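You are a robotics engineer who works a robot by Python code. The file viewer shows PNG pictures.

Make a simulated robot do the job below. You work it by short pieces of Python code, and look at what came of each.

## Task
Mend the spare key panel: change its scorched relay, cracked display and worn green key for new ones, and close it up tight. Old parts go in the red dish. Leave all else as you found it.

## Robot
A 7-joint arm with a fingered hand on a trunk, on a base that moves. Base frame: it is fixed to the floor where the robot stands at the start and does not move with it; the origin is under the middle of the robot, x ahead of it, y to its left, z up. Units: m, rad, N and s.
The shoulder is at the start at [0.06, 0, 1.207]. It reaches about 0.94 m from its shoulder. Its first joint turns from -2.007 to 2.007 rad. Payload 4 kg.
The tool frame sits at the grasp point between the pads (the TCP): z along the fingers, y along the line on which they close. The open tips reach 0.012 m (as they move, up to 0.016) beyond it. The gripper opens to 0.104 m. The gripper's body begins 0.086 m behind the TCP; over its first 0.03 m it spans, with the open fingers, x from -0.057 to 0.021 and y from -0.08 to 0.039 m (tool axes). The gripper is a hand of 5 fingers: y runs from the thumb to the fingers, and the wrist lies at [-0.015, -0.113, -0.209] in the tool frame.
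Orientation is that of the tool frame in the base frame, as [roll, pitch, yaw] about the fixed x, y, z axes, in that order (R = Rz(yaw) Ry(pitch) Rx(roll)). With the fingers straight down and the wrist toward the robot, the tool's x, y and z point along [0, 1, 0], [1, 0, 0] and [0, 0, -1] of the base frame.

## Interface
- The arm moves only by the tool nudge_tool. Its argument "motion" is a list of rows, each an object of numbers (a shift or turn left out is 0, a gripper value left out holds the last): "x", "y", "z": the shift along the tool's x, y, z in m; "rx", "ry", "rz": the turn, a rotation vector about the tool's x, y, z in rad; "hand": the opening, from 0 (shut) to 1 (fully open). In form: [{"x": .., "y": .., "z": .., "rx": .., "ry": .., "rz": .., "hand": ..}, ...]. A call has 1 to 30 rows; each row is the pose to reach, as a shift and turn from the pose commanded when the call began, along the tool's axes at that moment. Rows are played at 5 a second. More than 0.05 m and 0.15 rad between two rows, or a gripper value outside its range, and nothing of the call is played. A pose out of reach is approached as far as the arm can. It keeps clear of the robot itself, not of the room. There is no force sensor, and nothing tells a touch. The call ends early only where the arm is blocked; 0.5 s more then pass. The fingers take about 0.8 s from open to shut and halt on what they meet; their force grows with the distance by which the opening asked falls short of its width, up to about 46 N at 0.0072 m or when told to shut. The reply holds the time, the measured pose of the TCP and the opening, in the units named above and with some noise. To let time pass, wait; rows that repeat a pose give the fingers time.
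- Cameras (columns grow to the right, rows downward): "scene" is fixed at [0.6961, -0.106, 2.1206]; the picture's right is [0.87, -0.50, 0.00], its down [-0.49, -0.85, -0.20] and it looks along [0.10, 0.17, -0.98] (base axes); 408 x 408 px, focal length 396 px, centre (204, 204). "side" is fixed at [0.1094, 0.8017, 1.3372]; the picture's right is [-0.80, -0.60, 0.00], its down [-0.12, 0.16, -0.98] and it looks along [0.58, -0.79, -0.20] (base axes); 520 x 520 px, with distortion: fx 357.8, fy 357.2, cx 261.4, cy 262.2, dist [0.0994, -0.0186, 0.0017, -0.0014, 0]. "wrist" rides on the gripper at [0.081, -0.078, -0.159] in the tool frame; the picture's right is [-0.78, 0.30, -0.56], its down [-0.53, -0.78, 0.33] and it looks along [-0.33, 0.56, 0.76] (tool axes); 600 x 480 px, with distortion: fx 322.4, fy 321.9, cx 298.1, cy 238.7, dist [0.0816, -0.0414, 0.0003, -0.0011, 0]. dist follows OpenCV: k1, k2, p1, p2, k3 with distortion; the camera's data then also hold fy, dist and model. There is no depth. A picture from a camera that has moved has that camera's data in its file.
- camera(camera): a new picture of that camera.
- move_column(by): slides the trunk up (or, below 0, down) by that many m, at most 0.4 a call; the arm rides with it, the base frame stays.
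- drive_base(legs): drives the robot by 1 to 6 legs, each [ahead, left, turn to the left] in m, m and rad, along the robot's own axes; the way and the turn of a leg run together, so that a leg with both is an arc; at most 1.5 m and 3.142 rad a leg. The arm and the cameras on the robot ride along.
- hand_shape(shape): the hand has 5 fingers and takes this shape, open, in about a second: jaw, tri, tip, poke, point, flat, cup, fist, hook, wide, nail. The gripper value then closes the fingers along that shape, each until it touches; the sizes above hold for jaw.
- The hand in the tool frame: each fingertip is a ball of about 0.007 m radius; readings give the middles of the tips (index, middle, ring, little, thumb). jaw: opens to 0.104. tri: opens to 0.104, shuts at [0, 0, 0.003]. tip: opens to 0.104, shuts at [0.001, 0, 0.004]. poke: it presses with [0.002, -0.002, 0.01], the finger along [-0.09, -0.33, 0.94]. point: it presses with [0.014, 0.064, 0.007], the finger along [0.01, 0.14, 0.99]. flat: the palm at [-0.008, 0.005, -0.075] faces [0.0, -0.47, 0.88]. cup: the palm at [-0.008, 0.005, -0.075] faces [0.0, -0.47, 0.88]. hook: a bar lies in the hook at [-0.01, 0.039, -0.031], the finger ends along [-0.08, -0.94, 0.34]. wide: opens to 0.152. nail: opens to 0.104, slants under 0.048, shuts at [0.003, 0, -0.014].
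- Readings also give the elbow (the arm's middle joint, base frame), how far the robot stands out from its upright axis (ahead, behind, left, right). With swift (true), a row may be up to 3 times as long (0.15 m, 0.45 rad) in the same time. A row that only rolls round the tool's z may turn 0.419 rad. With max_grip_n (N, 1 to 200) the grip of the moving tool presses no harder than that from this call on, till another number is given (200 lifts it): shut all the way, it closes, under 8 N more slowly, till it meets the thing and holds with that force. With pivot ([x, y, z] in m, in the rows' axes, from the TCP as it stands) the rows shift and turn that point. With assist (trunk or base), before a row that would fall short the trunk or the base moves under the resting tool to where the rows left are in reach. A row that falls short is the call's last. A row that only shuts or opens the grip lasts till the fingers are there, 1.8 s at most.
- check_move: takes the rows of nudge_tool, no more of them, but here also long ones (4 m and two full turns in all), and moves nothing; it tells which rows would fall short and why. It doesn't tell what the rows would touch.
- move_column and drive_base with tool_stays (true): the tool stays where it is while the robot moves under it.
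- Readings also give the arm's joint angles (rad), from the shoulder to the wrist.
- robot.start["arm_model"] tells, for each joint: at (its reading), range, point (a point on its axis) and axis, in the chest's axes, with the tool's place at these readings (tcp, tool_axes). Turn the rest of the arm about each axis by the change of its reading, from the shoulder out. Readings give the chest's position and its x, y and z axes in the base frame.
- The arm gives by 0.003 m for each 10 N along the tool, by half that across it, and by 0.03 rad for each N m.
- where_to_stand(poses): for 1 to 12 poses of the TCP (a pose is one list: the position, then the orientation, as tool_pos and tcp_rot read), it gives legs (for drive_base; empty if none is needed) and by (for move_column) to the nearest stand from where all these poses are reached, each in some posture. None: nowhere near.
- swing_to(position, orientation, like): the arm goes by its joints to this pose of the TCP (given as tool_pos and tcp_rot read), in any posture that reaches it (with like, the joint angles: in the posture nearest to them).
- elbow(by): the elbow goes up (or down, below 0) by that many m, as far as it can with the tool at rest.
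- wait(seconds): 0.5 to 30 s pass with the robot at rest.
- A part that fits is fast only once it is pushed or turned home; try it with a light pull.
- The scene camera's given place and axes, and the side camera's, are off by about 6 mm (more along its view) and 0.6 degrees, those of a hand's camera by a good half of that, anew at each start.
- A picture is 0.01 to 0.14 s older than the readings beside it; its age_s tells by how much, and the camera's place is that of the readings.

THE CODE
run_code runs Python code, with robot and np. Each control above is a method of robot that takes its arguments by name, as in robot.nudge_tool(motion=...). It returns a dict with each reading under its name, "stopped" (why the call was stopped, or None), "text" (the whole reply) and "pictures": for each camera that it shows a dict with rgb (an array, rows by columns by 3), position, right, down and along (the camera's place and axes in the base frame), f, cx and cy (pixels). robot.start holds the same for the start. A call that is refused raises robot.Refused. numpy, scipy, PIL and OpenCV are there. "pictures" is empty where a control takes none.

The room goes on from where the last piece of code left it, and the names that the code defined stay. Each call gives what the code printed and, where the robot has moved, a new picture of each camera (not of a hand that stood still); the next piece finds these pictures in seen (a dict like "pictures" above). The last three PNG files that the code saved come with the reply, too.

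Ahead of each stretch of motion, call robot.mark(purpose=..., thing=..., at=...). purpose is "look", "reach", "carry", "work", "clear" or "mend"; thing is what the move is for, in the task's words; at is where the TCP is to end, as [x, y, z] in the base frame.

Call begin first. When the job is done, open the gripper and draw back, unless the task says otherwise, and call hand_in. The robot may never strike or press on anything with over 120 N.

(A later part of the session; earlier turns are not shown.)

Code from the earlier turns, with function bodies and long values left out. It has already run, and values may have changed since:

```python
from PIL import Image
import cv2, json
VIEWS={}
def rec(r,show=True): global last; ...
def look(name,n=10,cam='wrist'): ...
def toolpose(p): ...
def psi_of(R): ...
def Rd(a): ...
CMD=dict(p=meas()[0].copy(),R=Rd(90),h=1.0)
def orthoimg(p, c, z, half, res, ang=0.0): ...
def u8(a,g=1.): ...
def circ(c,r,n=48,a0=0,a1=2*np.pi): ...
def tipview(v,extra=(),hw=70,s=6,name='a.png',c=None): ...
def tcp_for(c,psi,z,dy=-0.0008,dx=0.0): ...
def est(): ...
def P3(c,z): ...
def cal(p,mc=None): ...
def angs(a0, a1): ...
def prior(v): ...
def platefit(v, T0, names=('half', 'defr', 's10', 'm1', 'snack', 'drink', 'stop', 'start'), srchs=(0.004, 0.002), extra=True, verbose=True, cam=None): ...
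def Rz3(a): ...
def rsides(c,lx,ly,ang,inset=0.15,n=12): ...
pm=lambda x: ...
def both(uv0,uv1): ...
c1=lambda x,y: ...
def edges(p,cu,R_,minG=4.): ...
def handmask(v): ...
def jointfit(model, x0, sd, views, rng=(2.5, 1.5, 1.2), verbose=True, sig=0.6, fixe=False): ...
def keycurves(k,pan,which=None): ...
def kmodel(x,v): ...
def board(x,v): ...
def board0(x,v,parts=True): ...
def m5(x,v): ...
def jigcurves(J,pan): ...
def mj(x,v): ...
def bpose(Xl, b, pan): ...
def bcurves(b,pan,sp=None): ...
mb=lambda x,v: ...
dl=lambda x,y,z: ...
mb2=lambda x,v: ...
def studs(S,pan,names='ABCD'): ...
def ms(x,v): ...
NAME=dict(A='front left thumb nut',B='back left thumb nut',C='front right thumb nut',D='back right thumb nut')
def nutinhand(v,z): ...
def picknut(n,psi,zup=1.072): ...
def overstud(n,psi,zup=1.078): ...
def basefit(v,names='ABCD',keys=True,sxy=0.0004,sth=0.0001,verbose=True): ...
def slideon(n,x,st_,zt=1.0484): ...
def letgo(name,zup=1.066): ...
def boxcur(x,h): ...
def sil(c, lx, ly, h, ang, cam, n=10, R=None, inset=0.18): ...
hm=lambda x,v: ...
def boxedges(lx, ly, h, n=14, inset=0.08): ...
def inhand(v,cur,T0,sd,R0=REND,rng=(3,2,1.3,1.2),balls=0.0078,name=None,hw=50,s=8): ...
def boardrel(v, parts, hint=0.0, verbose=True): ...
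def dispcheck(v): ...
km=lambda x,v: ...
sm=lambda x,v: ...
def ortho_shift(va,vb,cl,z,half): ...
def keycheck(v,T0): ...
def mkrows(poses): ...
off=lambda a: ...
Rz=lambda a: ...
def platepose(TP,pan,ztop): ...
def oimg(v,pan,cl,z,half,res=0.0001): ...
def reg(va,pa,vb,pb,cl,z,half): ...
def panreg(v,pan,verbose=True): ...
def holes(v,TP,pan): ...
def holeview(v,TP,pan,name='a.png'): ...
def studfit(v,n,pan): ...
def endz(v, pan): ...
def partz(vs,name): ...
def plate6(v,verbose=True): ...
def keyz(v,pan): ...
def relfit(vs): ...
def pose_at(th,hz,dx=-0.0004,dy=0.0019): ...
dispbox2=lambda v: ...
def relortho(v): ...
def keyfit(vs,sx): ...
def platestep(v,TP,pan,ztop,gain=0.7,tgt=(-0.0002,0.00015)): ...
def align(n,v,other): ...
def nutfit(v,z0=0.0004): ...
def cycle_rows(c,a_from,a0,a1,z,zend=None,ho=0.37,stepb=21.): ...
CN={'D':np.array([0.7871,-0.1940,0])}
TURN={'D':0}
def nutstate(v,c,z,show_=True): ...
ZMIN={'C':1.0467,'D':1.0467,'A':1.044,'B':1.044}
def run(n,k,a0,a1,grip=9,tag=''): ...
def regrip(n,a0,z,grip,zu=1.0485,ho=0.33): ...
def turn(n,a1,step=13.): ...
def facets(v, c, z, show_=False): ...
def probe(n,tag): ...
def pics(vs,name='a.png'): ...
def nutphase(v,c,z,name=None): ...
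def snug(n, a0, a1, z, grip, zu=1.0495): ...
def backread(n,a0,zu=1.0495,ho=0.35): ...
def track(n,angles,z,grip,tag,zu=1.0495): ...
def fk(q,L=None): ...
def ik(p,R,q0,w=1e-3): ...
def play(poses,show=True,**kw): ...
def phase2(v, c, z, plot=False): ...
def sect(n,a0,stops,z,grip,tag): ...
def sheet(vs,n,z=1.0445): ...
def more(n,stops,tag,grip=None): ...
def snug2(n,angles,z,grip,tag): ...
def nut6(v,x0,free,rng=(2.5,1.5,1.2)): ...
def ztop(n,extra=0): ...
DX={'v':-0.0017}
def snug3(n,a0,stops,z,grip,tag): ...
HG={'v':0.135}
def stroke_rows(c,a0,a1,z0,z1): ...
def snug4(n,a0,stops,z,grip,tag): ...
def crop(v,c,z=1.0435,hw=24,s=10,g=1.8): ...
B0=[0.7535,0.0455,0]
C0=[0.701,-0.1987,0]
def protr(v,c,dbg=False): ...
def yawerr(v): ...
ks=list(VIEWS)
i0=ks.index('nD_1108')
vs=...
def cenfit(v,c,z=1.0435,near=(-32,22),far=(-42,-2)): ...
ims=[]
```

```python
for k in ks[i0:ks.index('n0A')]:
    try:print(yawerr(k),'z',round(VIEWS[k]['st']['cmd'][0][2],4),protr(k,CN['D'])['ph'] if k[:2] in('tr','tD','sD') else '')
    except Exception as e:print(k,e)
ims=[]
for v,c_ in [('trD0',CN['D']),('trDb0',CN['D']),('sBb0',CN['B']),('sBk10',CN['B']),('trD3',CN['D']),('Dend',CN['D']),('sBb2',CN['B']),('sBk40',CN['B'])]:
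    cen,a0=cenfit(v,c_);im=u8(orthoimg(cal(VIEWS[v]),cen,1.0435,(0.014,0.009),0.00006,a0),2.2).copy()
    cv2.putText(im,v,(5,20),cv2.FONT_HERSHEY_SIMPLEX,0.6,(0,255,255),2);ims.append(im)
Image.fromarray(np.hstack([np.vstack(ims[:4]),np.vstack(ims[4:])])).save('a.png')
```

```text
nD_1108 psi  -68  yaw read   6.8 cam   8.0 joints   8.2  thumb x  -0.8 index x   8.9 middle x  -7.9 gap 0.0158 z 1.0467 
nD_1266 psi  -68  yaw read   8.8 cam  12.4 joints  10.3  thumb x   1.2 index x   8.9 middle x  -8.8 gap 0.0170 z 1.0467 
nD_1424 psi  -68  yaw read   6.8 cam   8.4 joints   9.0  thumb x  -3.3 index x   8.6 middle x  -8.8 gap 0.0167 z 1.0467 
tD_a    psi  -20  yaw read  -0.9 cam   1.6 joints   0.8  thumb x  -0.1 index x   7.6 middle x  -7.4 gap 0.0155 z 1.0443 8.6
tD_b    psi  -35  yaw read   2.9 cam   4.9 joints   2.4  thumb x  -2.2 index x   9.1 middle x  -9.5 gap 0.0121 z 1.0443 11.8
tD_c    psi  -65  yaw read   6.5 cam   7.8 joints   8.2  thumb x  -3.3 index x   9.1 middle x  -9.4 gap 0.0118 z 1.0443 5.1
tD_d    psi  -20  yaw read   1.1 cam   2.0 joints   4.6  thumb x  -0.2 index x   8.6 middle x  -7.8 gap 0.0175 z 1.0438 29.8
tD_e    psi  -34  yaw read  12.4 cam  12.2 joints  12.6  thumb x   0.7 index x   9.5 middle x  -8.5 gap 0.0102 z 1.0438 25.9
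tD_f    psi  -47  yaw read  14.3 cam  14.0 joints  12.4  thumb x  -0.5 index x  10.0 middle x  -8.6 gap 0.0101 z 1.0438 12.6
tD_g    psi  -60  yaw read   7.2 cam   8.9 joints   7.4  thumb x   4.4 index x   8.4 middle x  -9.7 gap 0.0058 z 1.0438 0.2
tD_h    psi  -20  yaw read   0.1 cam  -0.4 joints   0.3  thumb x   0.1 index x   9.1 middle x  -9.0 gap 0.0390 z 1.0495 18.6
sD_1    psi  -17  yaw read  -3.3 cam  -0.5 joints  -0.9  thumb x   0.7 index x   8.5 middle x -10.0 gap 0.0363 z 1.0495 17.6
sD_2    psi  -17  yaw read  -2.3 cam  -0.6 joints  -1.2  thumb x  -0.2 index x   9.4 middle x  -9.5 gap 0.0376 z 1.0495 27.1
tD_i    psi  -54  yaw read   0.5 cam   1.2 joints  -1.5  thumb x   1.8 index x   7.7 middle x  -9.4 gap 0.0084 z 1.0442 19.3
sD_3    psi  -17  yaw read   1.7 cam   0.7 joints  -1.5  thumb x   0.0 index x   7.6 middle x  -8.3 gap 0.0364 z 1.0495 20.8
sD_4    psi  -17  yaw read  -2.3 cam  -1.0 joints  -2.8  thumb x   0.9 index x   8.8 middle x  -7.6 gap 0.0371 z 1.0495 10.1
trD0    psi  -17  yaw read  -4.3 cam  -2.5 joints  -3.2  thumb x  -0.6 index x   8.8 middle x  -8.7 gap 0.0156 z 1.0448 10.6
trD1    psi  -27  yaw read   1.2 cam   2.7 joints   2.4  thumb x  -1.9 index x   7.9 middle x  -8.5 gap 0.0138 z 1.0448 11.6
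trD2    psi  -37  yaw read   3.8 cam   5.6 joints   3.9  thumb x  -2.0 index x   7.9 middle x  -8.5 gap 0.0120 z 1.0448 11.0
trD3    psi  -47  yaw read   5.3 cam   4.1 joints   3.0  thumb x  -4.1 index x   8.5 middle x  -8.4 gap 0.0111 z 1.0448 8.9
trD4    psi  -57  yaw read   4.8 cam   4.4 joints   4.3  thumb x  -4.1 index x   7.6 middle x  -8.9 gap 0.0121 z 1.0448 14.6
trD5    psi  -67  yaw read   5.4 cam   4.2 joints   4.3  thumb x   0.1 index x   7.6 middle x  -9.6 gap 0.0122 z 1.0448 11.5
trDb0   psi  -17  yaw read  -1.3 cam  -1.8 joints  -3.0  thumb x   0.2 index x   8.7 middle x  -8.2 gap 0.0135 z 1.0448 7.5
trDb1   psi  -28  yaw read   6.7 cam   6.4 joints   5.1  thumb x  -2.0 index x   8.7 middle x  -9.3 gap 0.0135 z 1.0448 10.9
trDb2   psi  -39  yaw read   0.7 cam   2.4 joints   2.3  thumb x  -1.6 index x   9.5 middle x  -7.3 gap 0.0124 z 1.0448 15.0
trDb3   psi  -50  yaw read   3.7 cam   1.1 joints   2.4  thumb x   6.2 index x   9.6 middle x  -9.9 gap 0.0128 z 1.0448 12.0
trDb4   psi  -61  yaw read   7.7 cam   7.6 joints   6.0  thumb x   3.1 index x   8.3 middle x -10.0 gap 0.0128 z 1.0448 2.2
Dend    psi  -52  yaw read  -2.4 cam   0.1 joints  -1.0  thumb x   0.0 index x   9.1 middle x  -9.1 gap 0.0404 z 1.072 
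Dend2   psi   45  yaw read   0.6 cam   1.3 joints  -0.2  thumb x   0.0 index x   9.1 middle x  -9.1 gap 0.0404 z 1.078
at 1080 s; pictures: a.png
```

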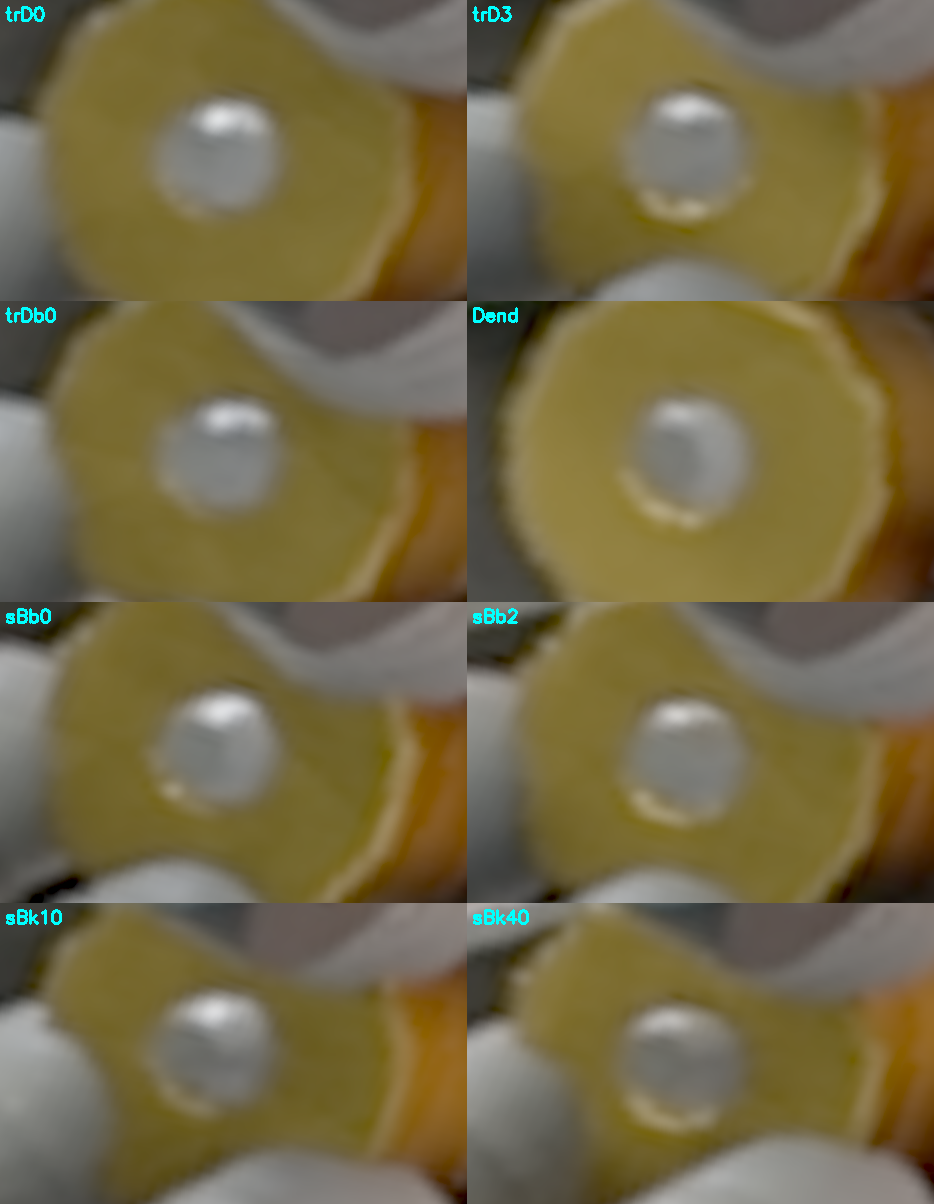

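```python
letgo(NAME['B'],1.066)
DX['v']=0.0;HG['v']=0.0
v='Bend';look(v,10);prior(v)
picknut('C',88,zup=1.078)
v=overstud('C',88)
x,st_,pan=align('C',v,'D')
```

```text
t 1085.7 cmd [ 0.6593 -0.2252  1.032 ] 88.0 | err mm [ 1.2 -2.9 -0.6] mrad [-1.  -4.2  2.5] | read-meas [ 0.   0.9 -0.6] gap 0.0385 q [0.73, 0.401, -0.25, 1.785, 0.939, 0.763, -1.546] stop None
nut seen [ 0.6599 -0.2263] was [ 0.6593 -0.2252] hand err [ 0.0014 -0.0032 -0.0006]
t 1088.0 cmd [ 0.6599 -0.2244  1.0087] 88.0 | err mm [ 0.1 -2.2 -0.4] mrad [-0.6 -3.3  1.1] | read-meas [0.8 0.9 0. ] gap 0.0145 q [0.747, 0.438, -0.223, 1.808, 0.99, 0.721, -1.613] stop None
gap 0.0145
t 1090.1 cmd [ 0.7199 -0.2031  1.064 ] 88.0 | err mm [ 1.1 -1.9  1.3] mrad [-1.  -3.8  1.8] | read-meas [ 0.4  2.3 -0.6] gap 0.0122 q [0.602, 0.405, -0.239, 1.669, 0.824, 0.75, -1.295] stop None
gap 0.0122
pan [ 0.7384 -0.0793  6.6476] other stud residual [array([ 0.0001, -0.0001])] stud [ 0.7197 -0.203 ] nut [ 0.7197 -0.2035  1.0646] in hand [ 0.0011 -0.0016  0.0004]
at 1090 s; pictures: scene, wrist, side, a.png
```

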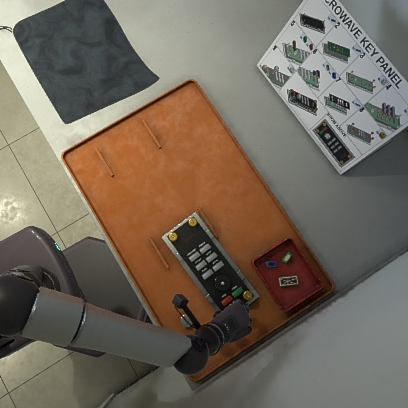

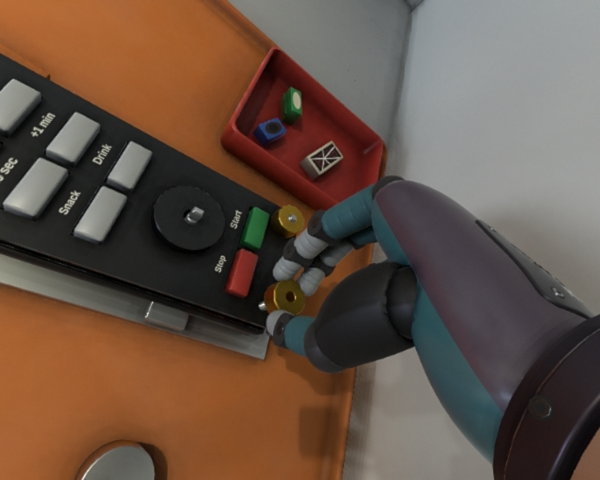

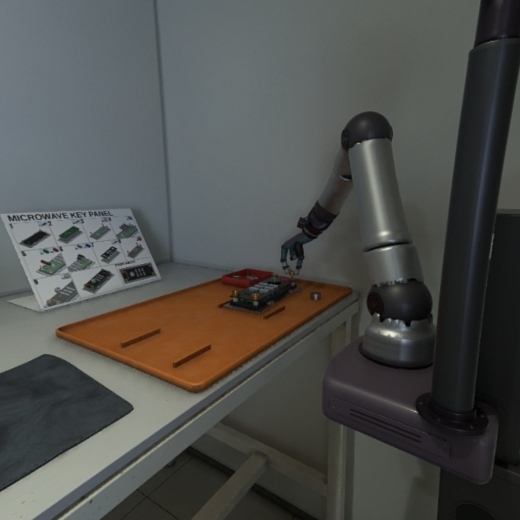

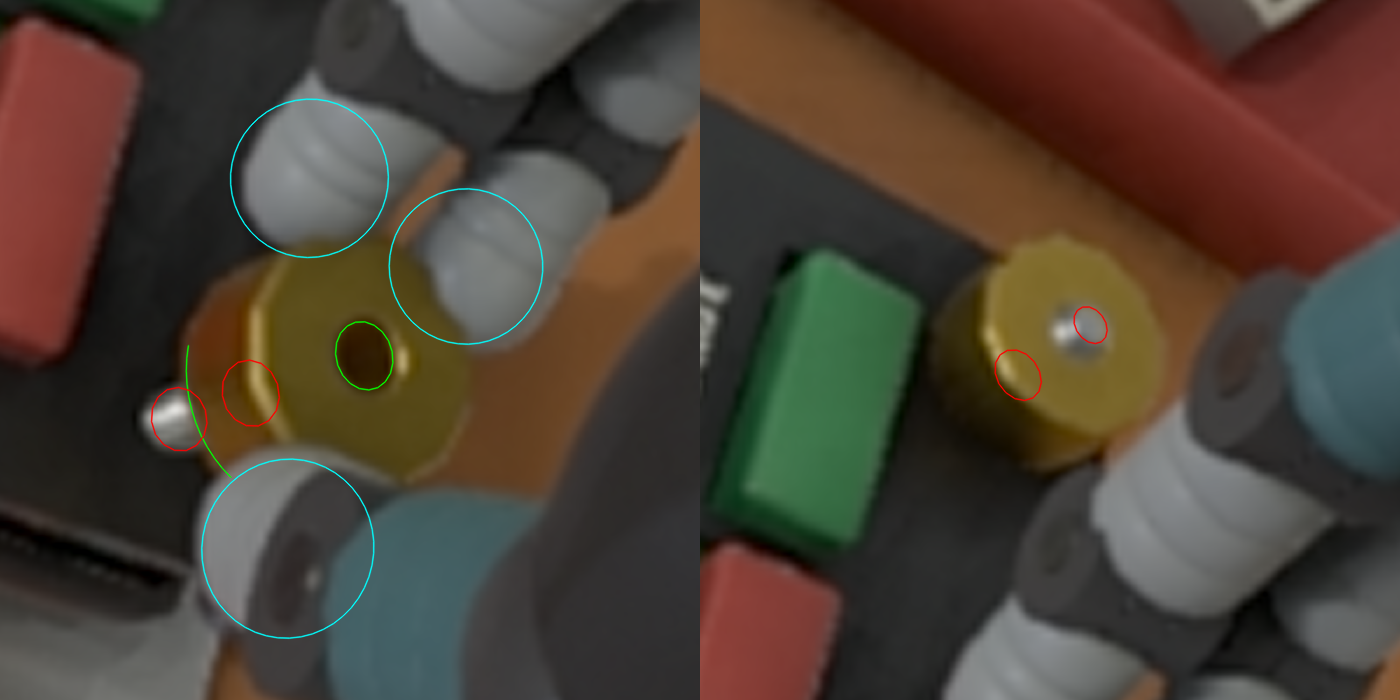

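```python
xb=x+[0.0003,-0.0003,-0.0007]
v,dz=slideon('C',xb,st_,zt=1.0484)
xx,T,m=nutfit(v);print(xx,T)
tipview(v,m(xx)+[(circ([*st_[:2],1.0472],0.0021,16),(255,0,0))],hw=50,s=8,name='a.png');
```

```text
t 1091.5 cmd [ 0.7196 -0.2024  1.0484] 88.0 | err mm [ 1.4 -0.3  0.6] mrad [ 0.4 -3.2  3.8] | read-meas [-0.1  0.6 -0. ] gap 0.0119 q [0.613, 0.422, -0.223, 1.689, 0.853, 0.719, -1.333] stop None
dz 0.0008890601133098031 gap 0.0119
[ 0.719  -0.2017  1.0489] [ 0.0014 -0.0022  0.0004]
at 1091 s; pictures: scene, wrist, side, a.png
```

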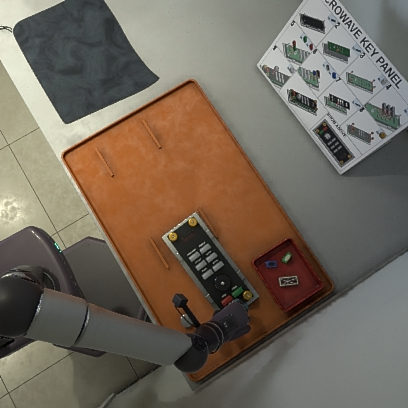

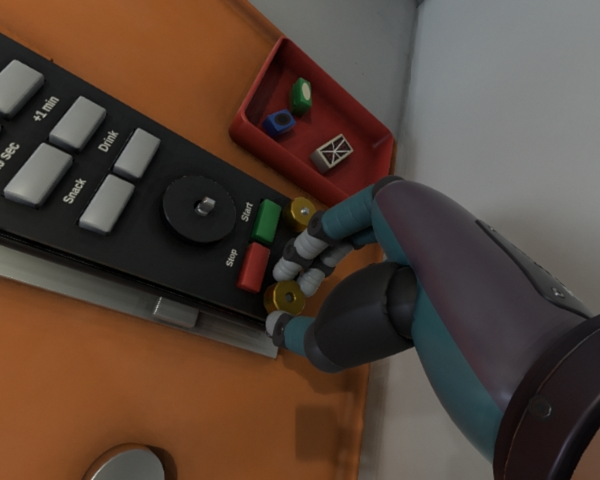

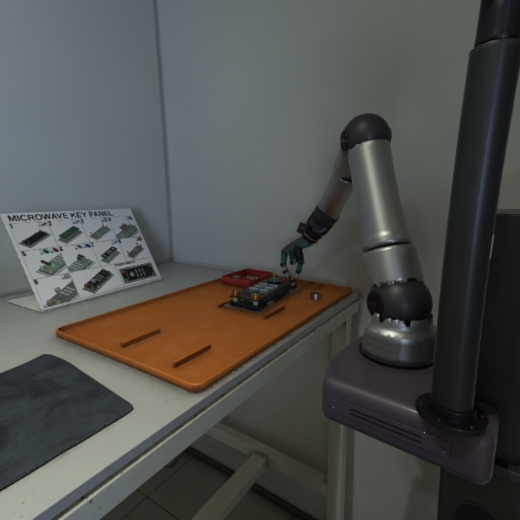

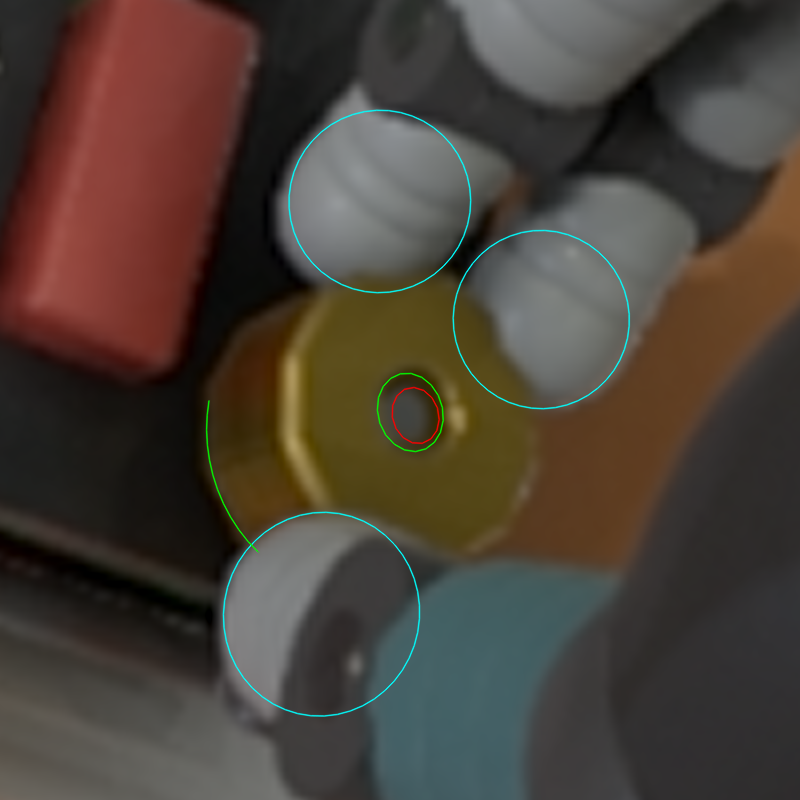

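```python
CN['C']=np.array([0.7193,-0.2023,0.]);TURN['C']=0;c=CN['C']
robot.mark(purpose='work',thing=NAME['C'],at=[c[0],c[1],1.0448])
rows=stroke_rows(c,88,-68,1.0484,1.0478)
t_=robot.check_move(motion=mkrows(rows))['text'];print(t_);assert 'every row is in reach' in t_
play(rows,max_grip_n=9);TURN['C']=156
v='nC_156';look(v,8);prior(v);x,m=nutstate(v,c,1.048);print('nut',x,'dz',(est()-CMD['p'])*1e3)
v=run('C',2,90,-68)
Image.fromarray(np.hstack([tipview(k,(),hw=30,s=8,name=None) for k in('n2C','nC_156','nC_314',v)])).save('a.png')
```

```text
every row is in reach
fingertips at the last pose, as now bent (base frame): [[0.71, -0.216, 1.043], [0.705, -0.2, 1.043], [0.713, -0.178, 1.113], [0.711, -0.166, 1.118], [0.736, -0.197, 1.043]]
t 1094.7 cmd [ 0.7184 -0.2027  1.0478] -68.0 | err mm [ 0.9 -2.1  0.6] mrad [-6.8  5.1 -3.2] | read-meas [-0.9  2.   0.4] gap 0.0127 q [-0.124, 1.192, -1.415, 1.105, 0.525, 1.735, 1.737] stop None
nut [ 0.7201 -0.2039  1.0483] dz [ 0.6767 -1.8752  1.0908]
nC_314 t 1101.3 nut [ 0.7198 -0.2033  1.048 ] expected z 1.047 gap 0.0137 err [-0.1  0.5  2. ] yaw 1.9 q6 1.728
nC_472 t 1108.7 nut [ 0.7208 -0.2026  1.0472] expected z 1.0466 gap 0.0138 err [-0.5  1.2  1. ] yaw 1.0 q6 1.735
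at 1109 s; pictures: scene, wrist, side, a.png
```

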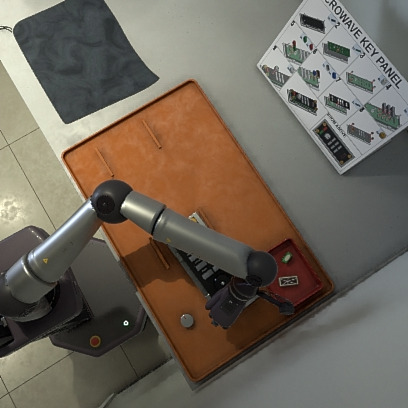

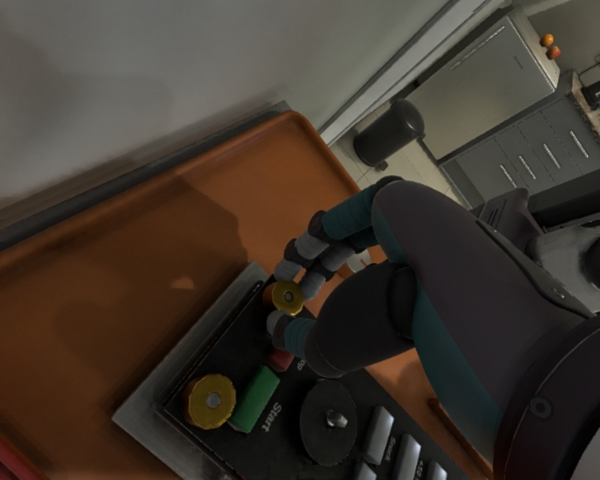

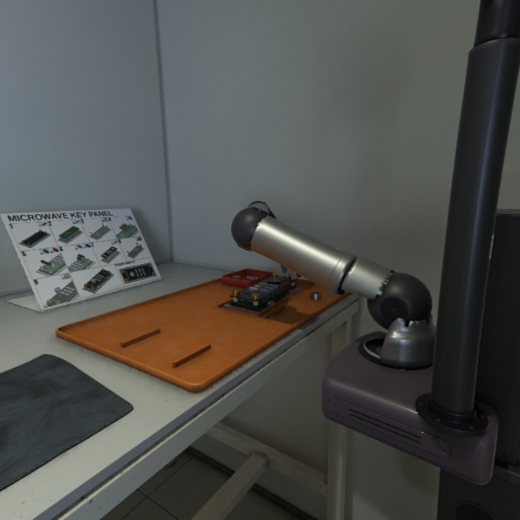

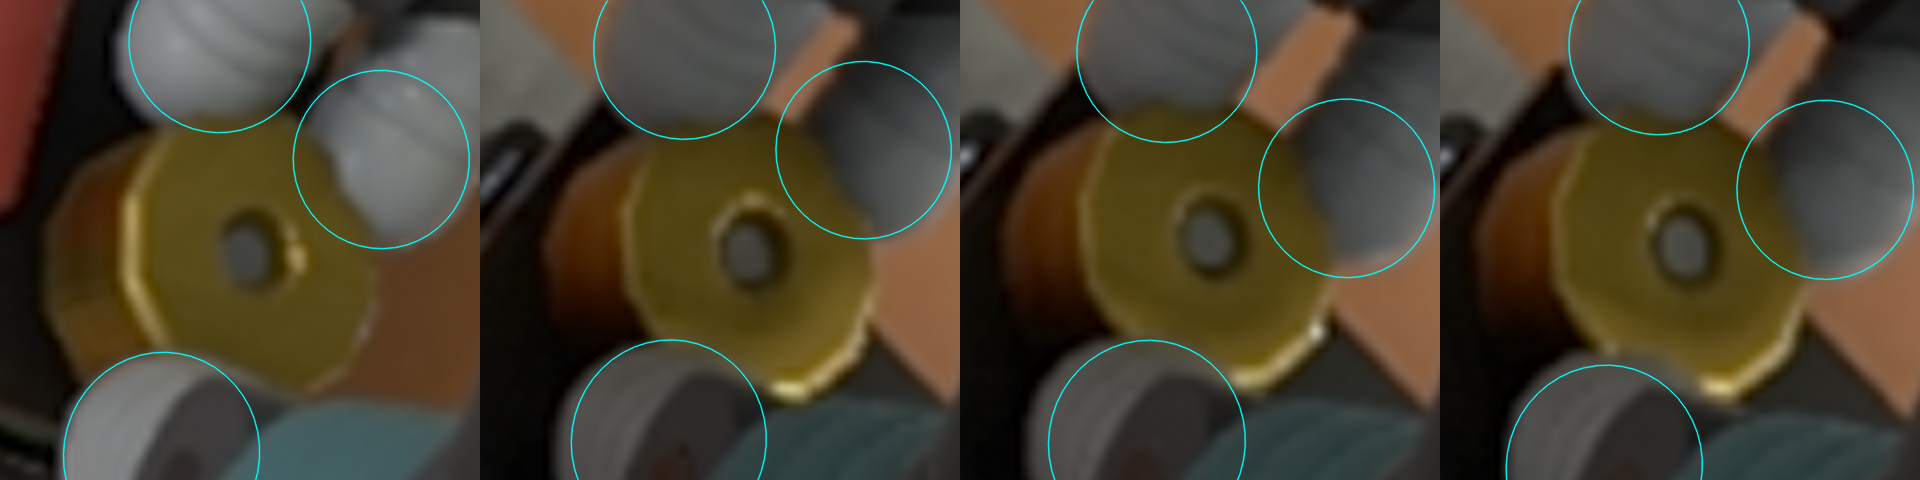

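```python
CN['C']=np.array([0.7196,-0.2026,0.])
v=run('C',4,90,-68)
print(basefit(v,names='D',keys=True,sxy=0.002,sth=0.0003),last['joint angles'])
Image.fromarray(np.hstack([tipview(k,(),hw=30,s=8,name=None) for k in('nC_630','nC_788','nC_946','nC_1104') if k in VIEWS])).save('a.png')
```

```text
nC_630 t 1115.9 nut [ 0.7205 -0.2039  1.0463] expected z 1.0462 gap 0.0149 err [-0.4 -3.   1.2] yaw -1.8 q6 1.733
nC_788 t 1122.8 nut [ 0.7207 -0.2035  1.046 ] expected z 1.0457 gap 0.0129 err [-0.4  1.9  1.7] yaw -3.6 q6 1.747
nC_946 t 1129.3 nut [ 0.7191 -0.202   1.0456] expected z 1.0453 gap 0.0119 err [-0.9  2.9  2.4] yaw 1.7 q6 1.735
nC_1104 t 1135.9 nut [ 0.7208 -0.2033  1.0455] expected z 1.0448 gap 0.0135 err [-0.2  0.3  1.8] yaw -4.4 q6 1.742
joint [739.11 -80.34   6.36] n [105] med 0.27
[ 0.7391 -0.0803  6.3641] [-0.127, 1.203, -1.426, 1.107, 0.534, 1.742, 1.731]
at 1136 s; pictures: scene, wrist, side, a.png
```

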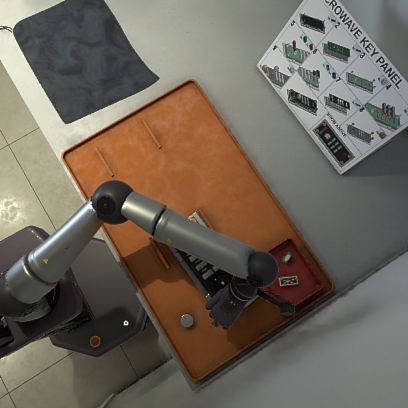

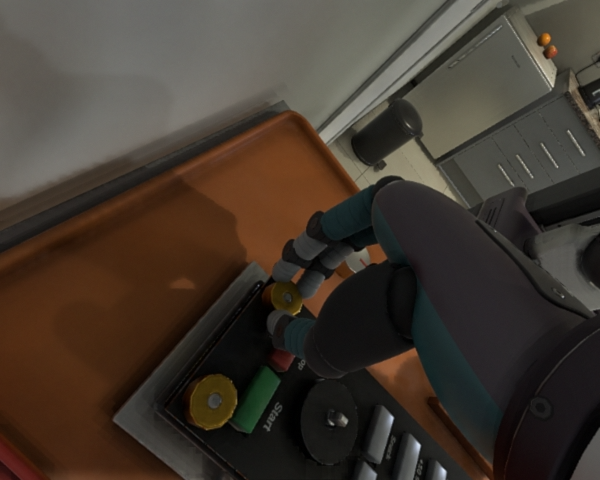

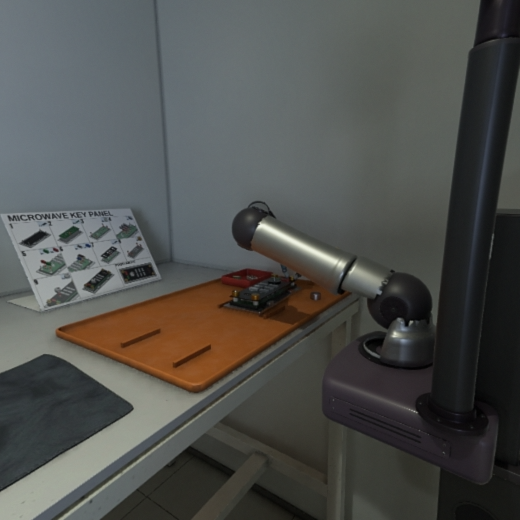

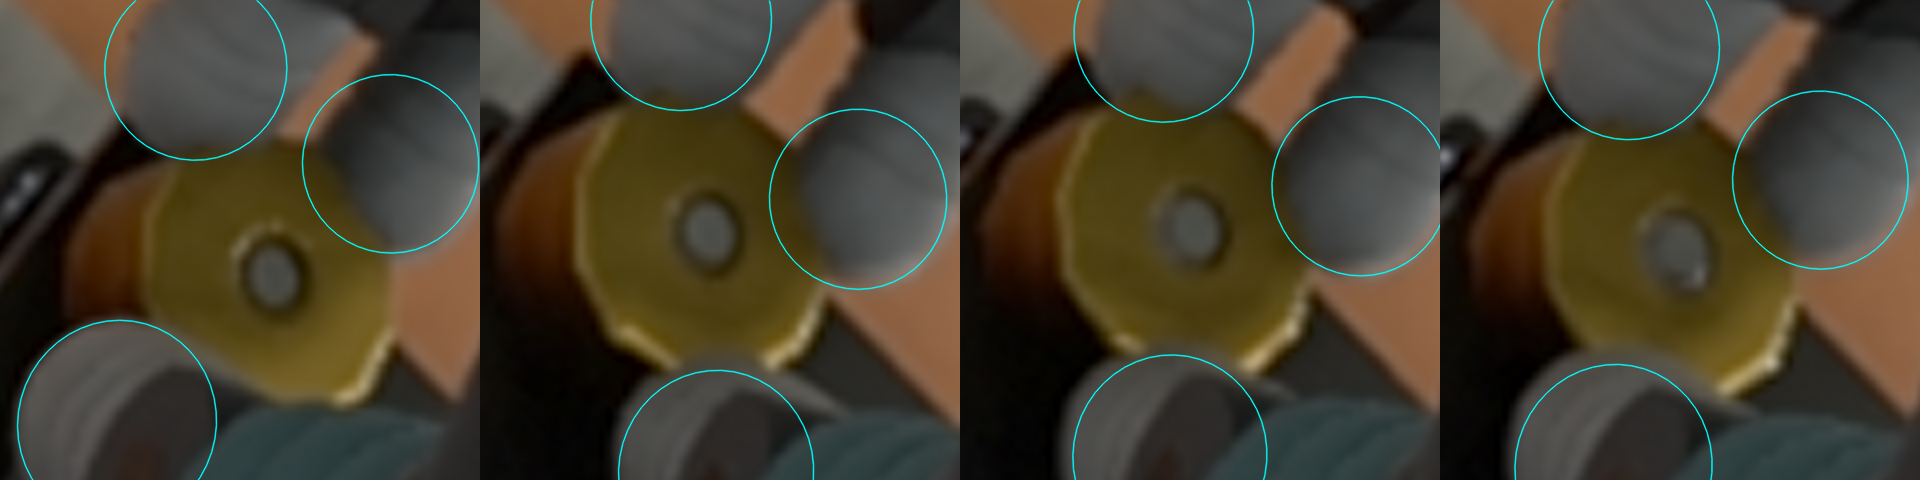

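```python
def cycle_rows(c,a_from,a0,a1,z,zend=None,ho=0.37,stepb=21.):
    zu=z+0.0012;pc=tcp_for(c,a0,z,dy=-0.001,dx=DX['v'])
    out=[(P3(c,zu),Rd(a_from),ho)];n=int(np.ceil(abs(a0-a_from)/stepb))
    out+=[(P3(c,zu),Rd(a_from+(a0-a_from)*i/n),ho) for i in range(1,n+1)]
    out+=[(pc,Rd(a0),ho-0.05),(pc,Rd(a0),HG['v'])]
    return out+stroke_rows(c,a0,a1,z,z if zend is None else zend)
HG['v']=0.105;CN['C']=np.array([0.7198,-0.2028,0.]);ZMIN['C']=1.0465
v=run('C',2,90,-68)
Image.fromarray(np.hstack([tipview(k,(),hw=30,s=8,name=None) for k in('nC_1104','nC_1262','nC_1420','nB_1248') if k in VIEWS])).save('a.png')
```

```text
nC_1262 t 1142.9 nut [ 0.7204 -0.2034  1.0449] expected z 1.0444 gap 0.0139 err [-0.8  2.7  1.9] yaw 0.7 q6 1.74
nC_1420 t 1149.7 nut [ 0.7218 -0.2027  1.0446] expected z 1.044 gap 0.0141 err [0.9 2.6 1.6] yaw 5.4 q6 1.742
at 1150 s; pictures: scene, wrist, side, a.png
```

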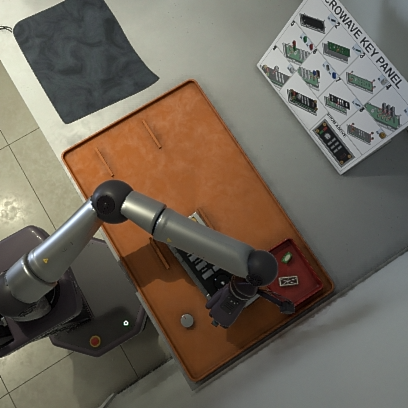

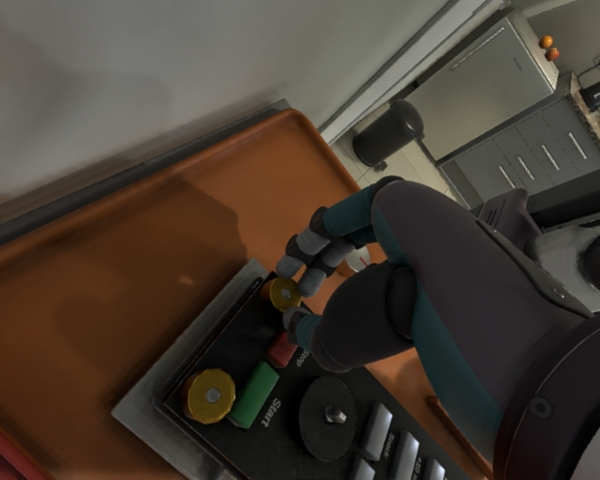

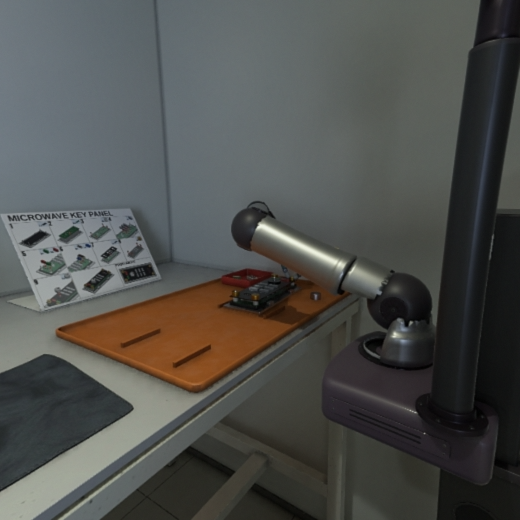

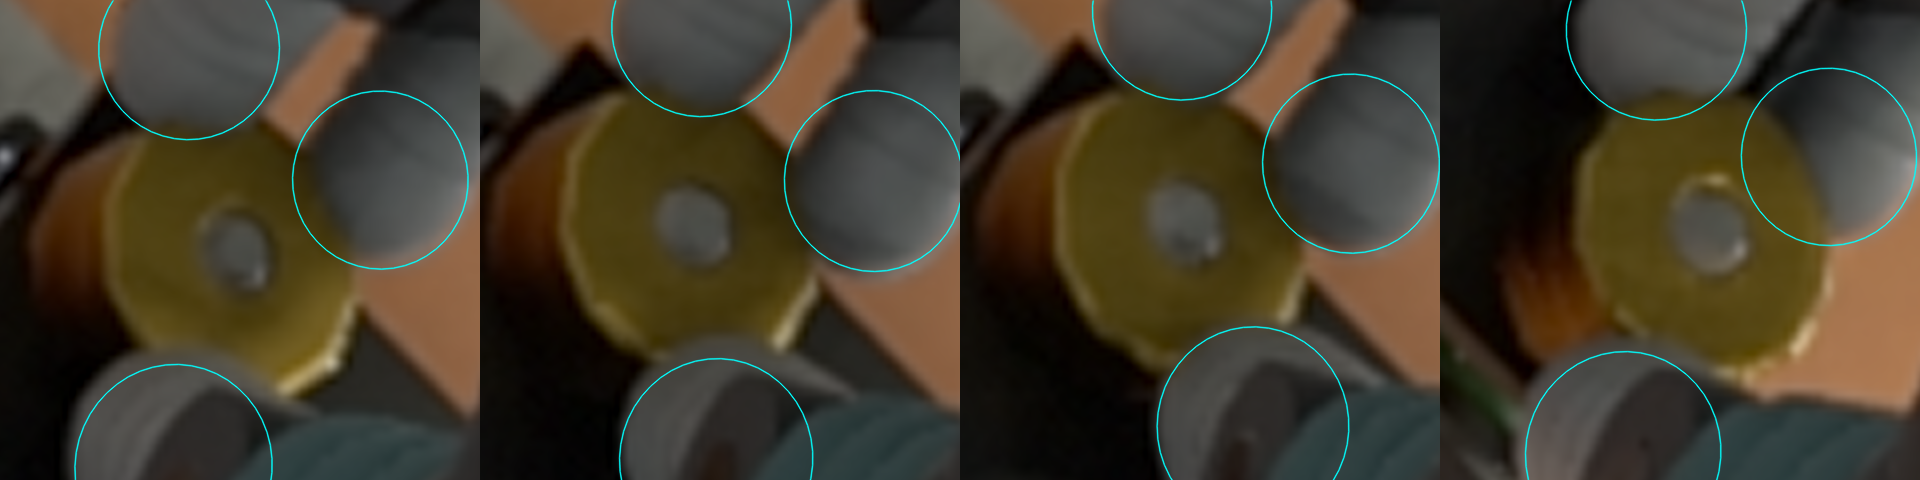

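```python
def wstroke(n,a0,stops,z,grip,tag,zu=1.0488):
    c=CN[n];a1=round(psi_of(CMD['R']),2);p0=CMD['p'].copy();k=int(np.ceil(abs(a0-a1)/21));pc=tcp_for(c,a0,z,dy=-0.001,dx=DX['v'])
    rows=[(P3(c,zu),Rd(a1),0.33)]+[(P3(c,zu),Rd(a1+(a0-a1)*i/k),0.33) for i in range(1,k+1)]
    play(rows+[(pc,Rd(a0),0.27),(pc,Rd(a0),HG['v'])],show=False,max_grip_n=grip)
    vs=[]
    for i,a in enumerate(stops):
        vs+=more(n,(a,),tag+str(i),grip)
        if np.linalg.norm((est()-CMD['p'])[:2])>0.0045:print('pushed off');break
    print([protr(v,c)['ph'] for v in vs]);return vs
CN['C']=np.array([0.7200,-0.2020,0.]);DX['v']=-0.0005
vs=wstroke('C',92,(75,30),1.0446,9,'a')
sheet(vs,'C');print(basefit(vs[0],names='D',keys=True,sxy=0.002,sth=0.0003))
```

```text
75 1437.0 nut [ 0.7194 -0.2039  1.0432] gap 0.0162 [ 1.1 -1.5  0.3] -0.9 [  8.8  10.7   3.8  -8.8  11.8   2.8   0.  -18.9   2.4]
30 1482.0 nut [ 0.7197 -0.2031  1.0443] gap 0.0148 [ 0.8 -2.1  0. ] -0.4 [  8.2  10.3   3.2  -7.9  12.2   3.6  -0.1 -17.2   1.9]
[np.float64(19.6), np.float64(2.2)]
joint [738.66 -80.38   6.51] n [156] med 0.17
[ 0.7387 -0.0804  6.5086]
at 1157 s; pictures: scene, wrist, side, a.png
```

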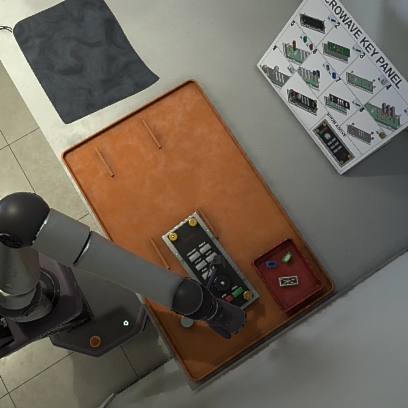

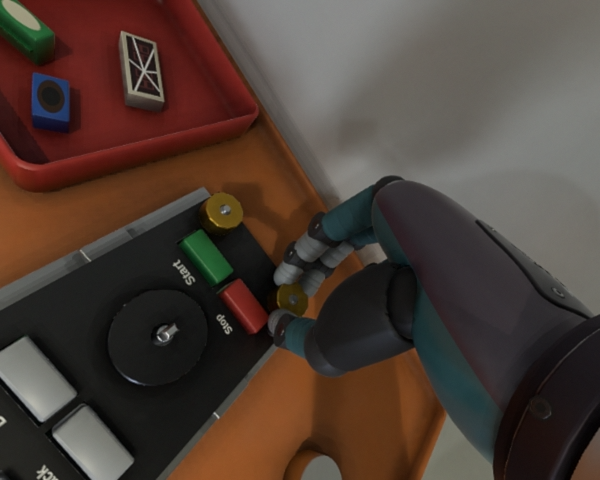

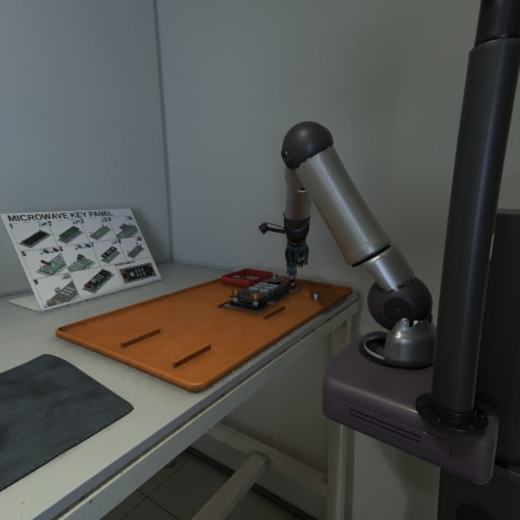

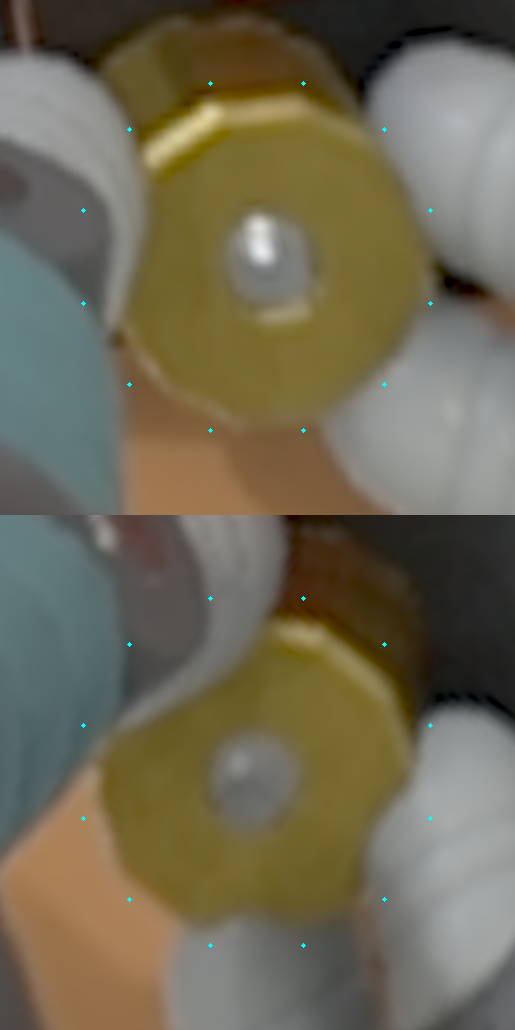

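```python
allv=[]
for j in range(4):
    vs=wstroke('C',92,(75,30),1.0444,9,'b%d'%j);allv+=vs
    if len(vs)<2:break
    d=(protr(vs[0],CN['C'])['ph']-protr(vs[1],CN['C'])['ph'])%30;print('diff',d)
    if not 9<d<21:break
sheet(allv,'C')
```

```text
75 1499.0 nut [ 0.7188 -0.2036  1.0436] gap 0.0184 [-0.7 -1.3  0.4] 2.6 [  7.6  13.2   3.2  -9.   13.3   3.3  -1.2 -17.9   2.8]
30 1544.0 nut [ 0.721  -0.2022  1.0442] gap 0.0159 [1.7 0.6 0. ] 7.2 [  8.2   9.9   2.5  -9.   13.3   3.3  -1.1 -14.7   2.1]
[np.float64(21.1), np.float64(17.1)]
diff 4.0
at 1163 s; pictures: scene, wrist, side, a.png
```

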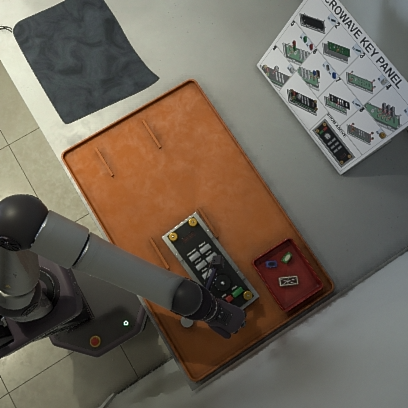

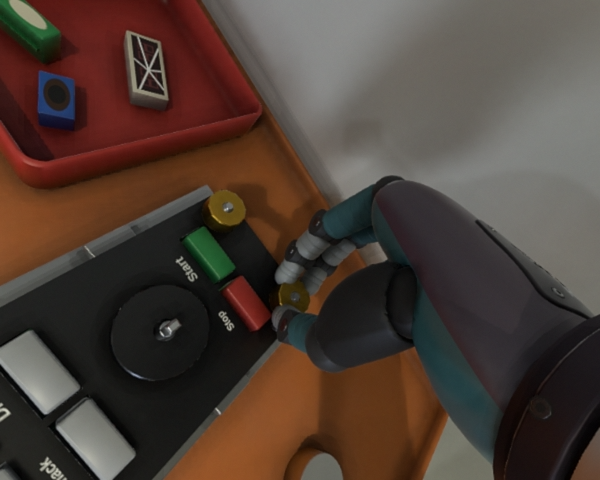

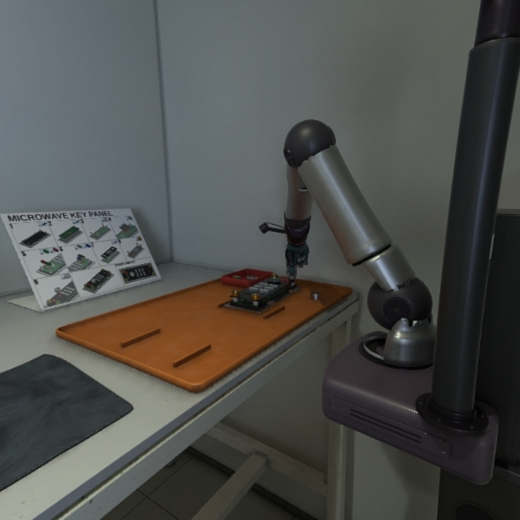

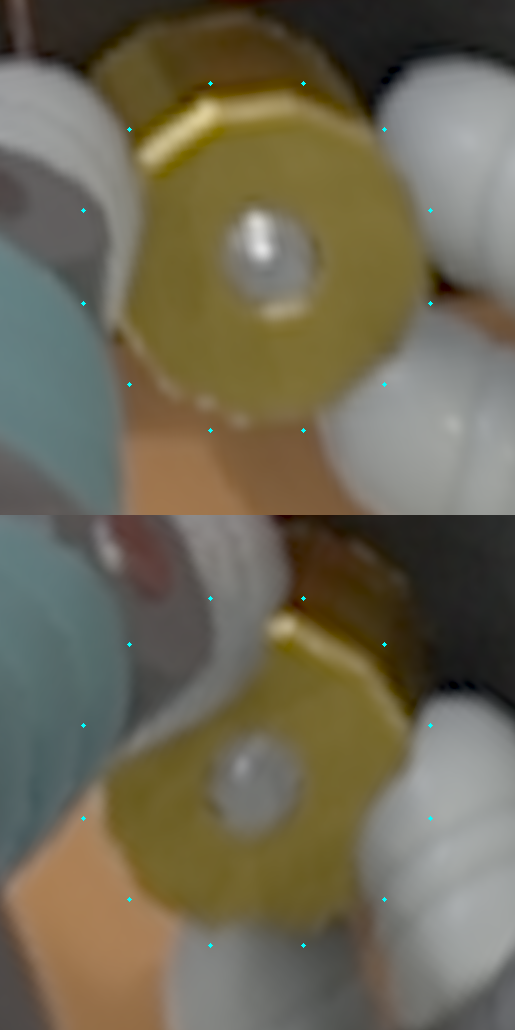

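```python
CN['C']=np.array([0.7202,-0.2020,0.])
vs=wstroke('C',88,(80,70,60,50,40),1.0444,15,'c')
sheet(vs,'C');print(basefit(vs[-1],names='D',keys=True,sxy=0.002,sth=0.0003))
```

```text
80 1552.0 nut [ 0.7191 -0.2037  1.0433] gap 0.0149 [ 0.3 -1.7  0.2] 2.3 [  8.5  11.1   3.9  -8.7  12.6   3.2  -0.2 -17.7   2.8]
70 1562.0 nut [ 0.7197 -0.2038  1.043 ] gap 0.0148 [ 0.3 -2.2  0.4] 4.0 [  8.5  11.1   3.9  -8.7  12.6   3.2  -0.2 -17.7   2.8]
60 1572.0 nut [ 0.7196 -0.2032  1.0437] gap 0.015 [ 0.7 -2.   0.4] -0.2 [  8.5  11.1   3.9  -8.7  12.6   3.2  -0.2 -17.7   2.8]
50 1582.0 nut [ 0.7206 -0.2029  1.0429] gap 0.015 [ 0.9 -1.6  0.4] -0.7 [  8.5  11.1   3.9  -9.1  11.5   4.    1.2 -17.8   3.3]
40 1592.0 nut [ 0.7204 -0.2023  1.0435] gap 0.015 [ 0.9 -1.3  0.1] -0.6 [  8.5  11.1   3.9  -9.1  11.5   4.    1.2 -17.8   3.3]
[np.float64(11.3), np.float64(1.3), np.float64(22.2), np.float64(7.8), np.float64(1.7)]
joint [738.76 -79.65   6.58] n [119] med 0.18
[ 0.7388 -0.0797  6.5802]
at 1170 s; pictures: scene, wrist, side, a.png
```

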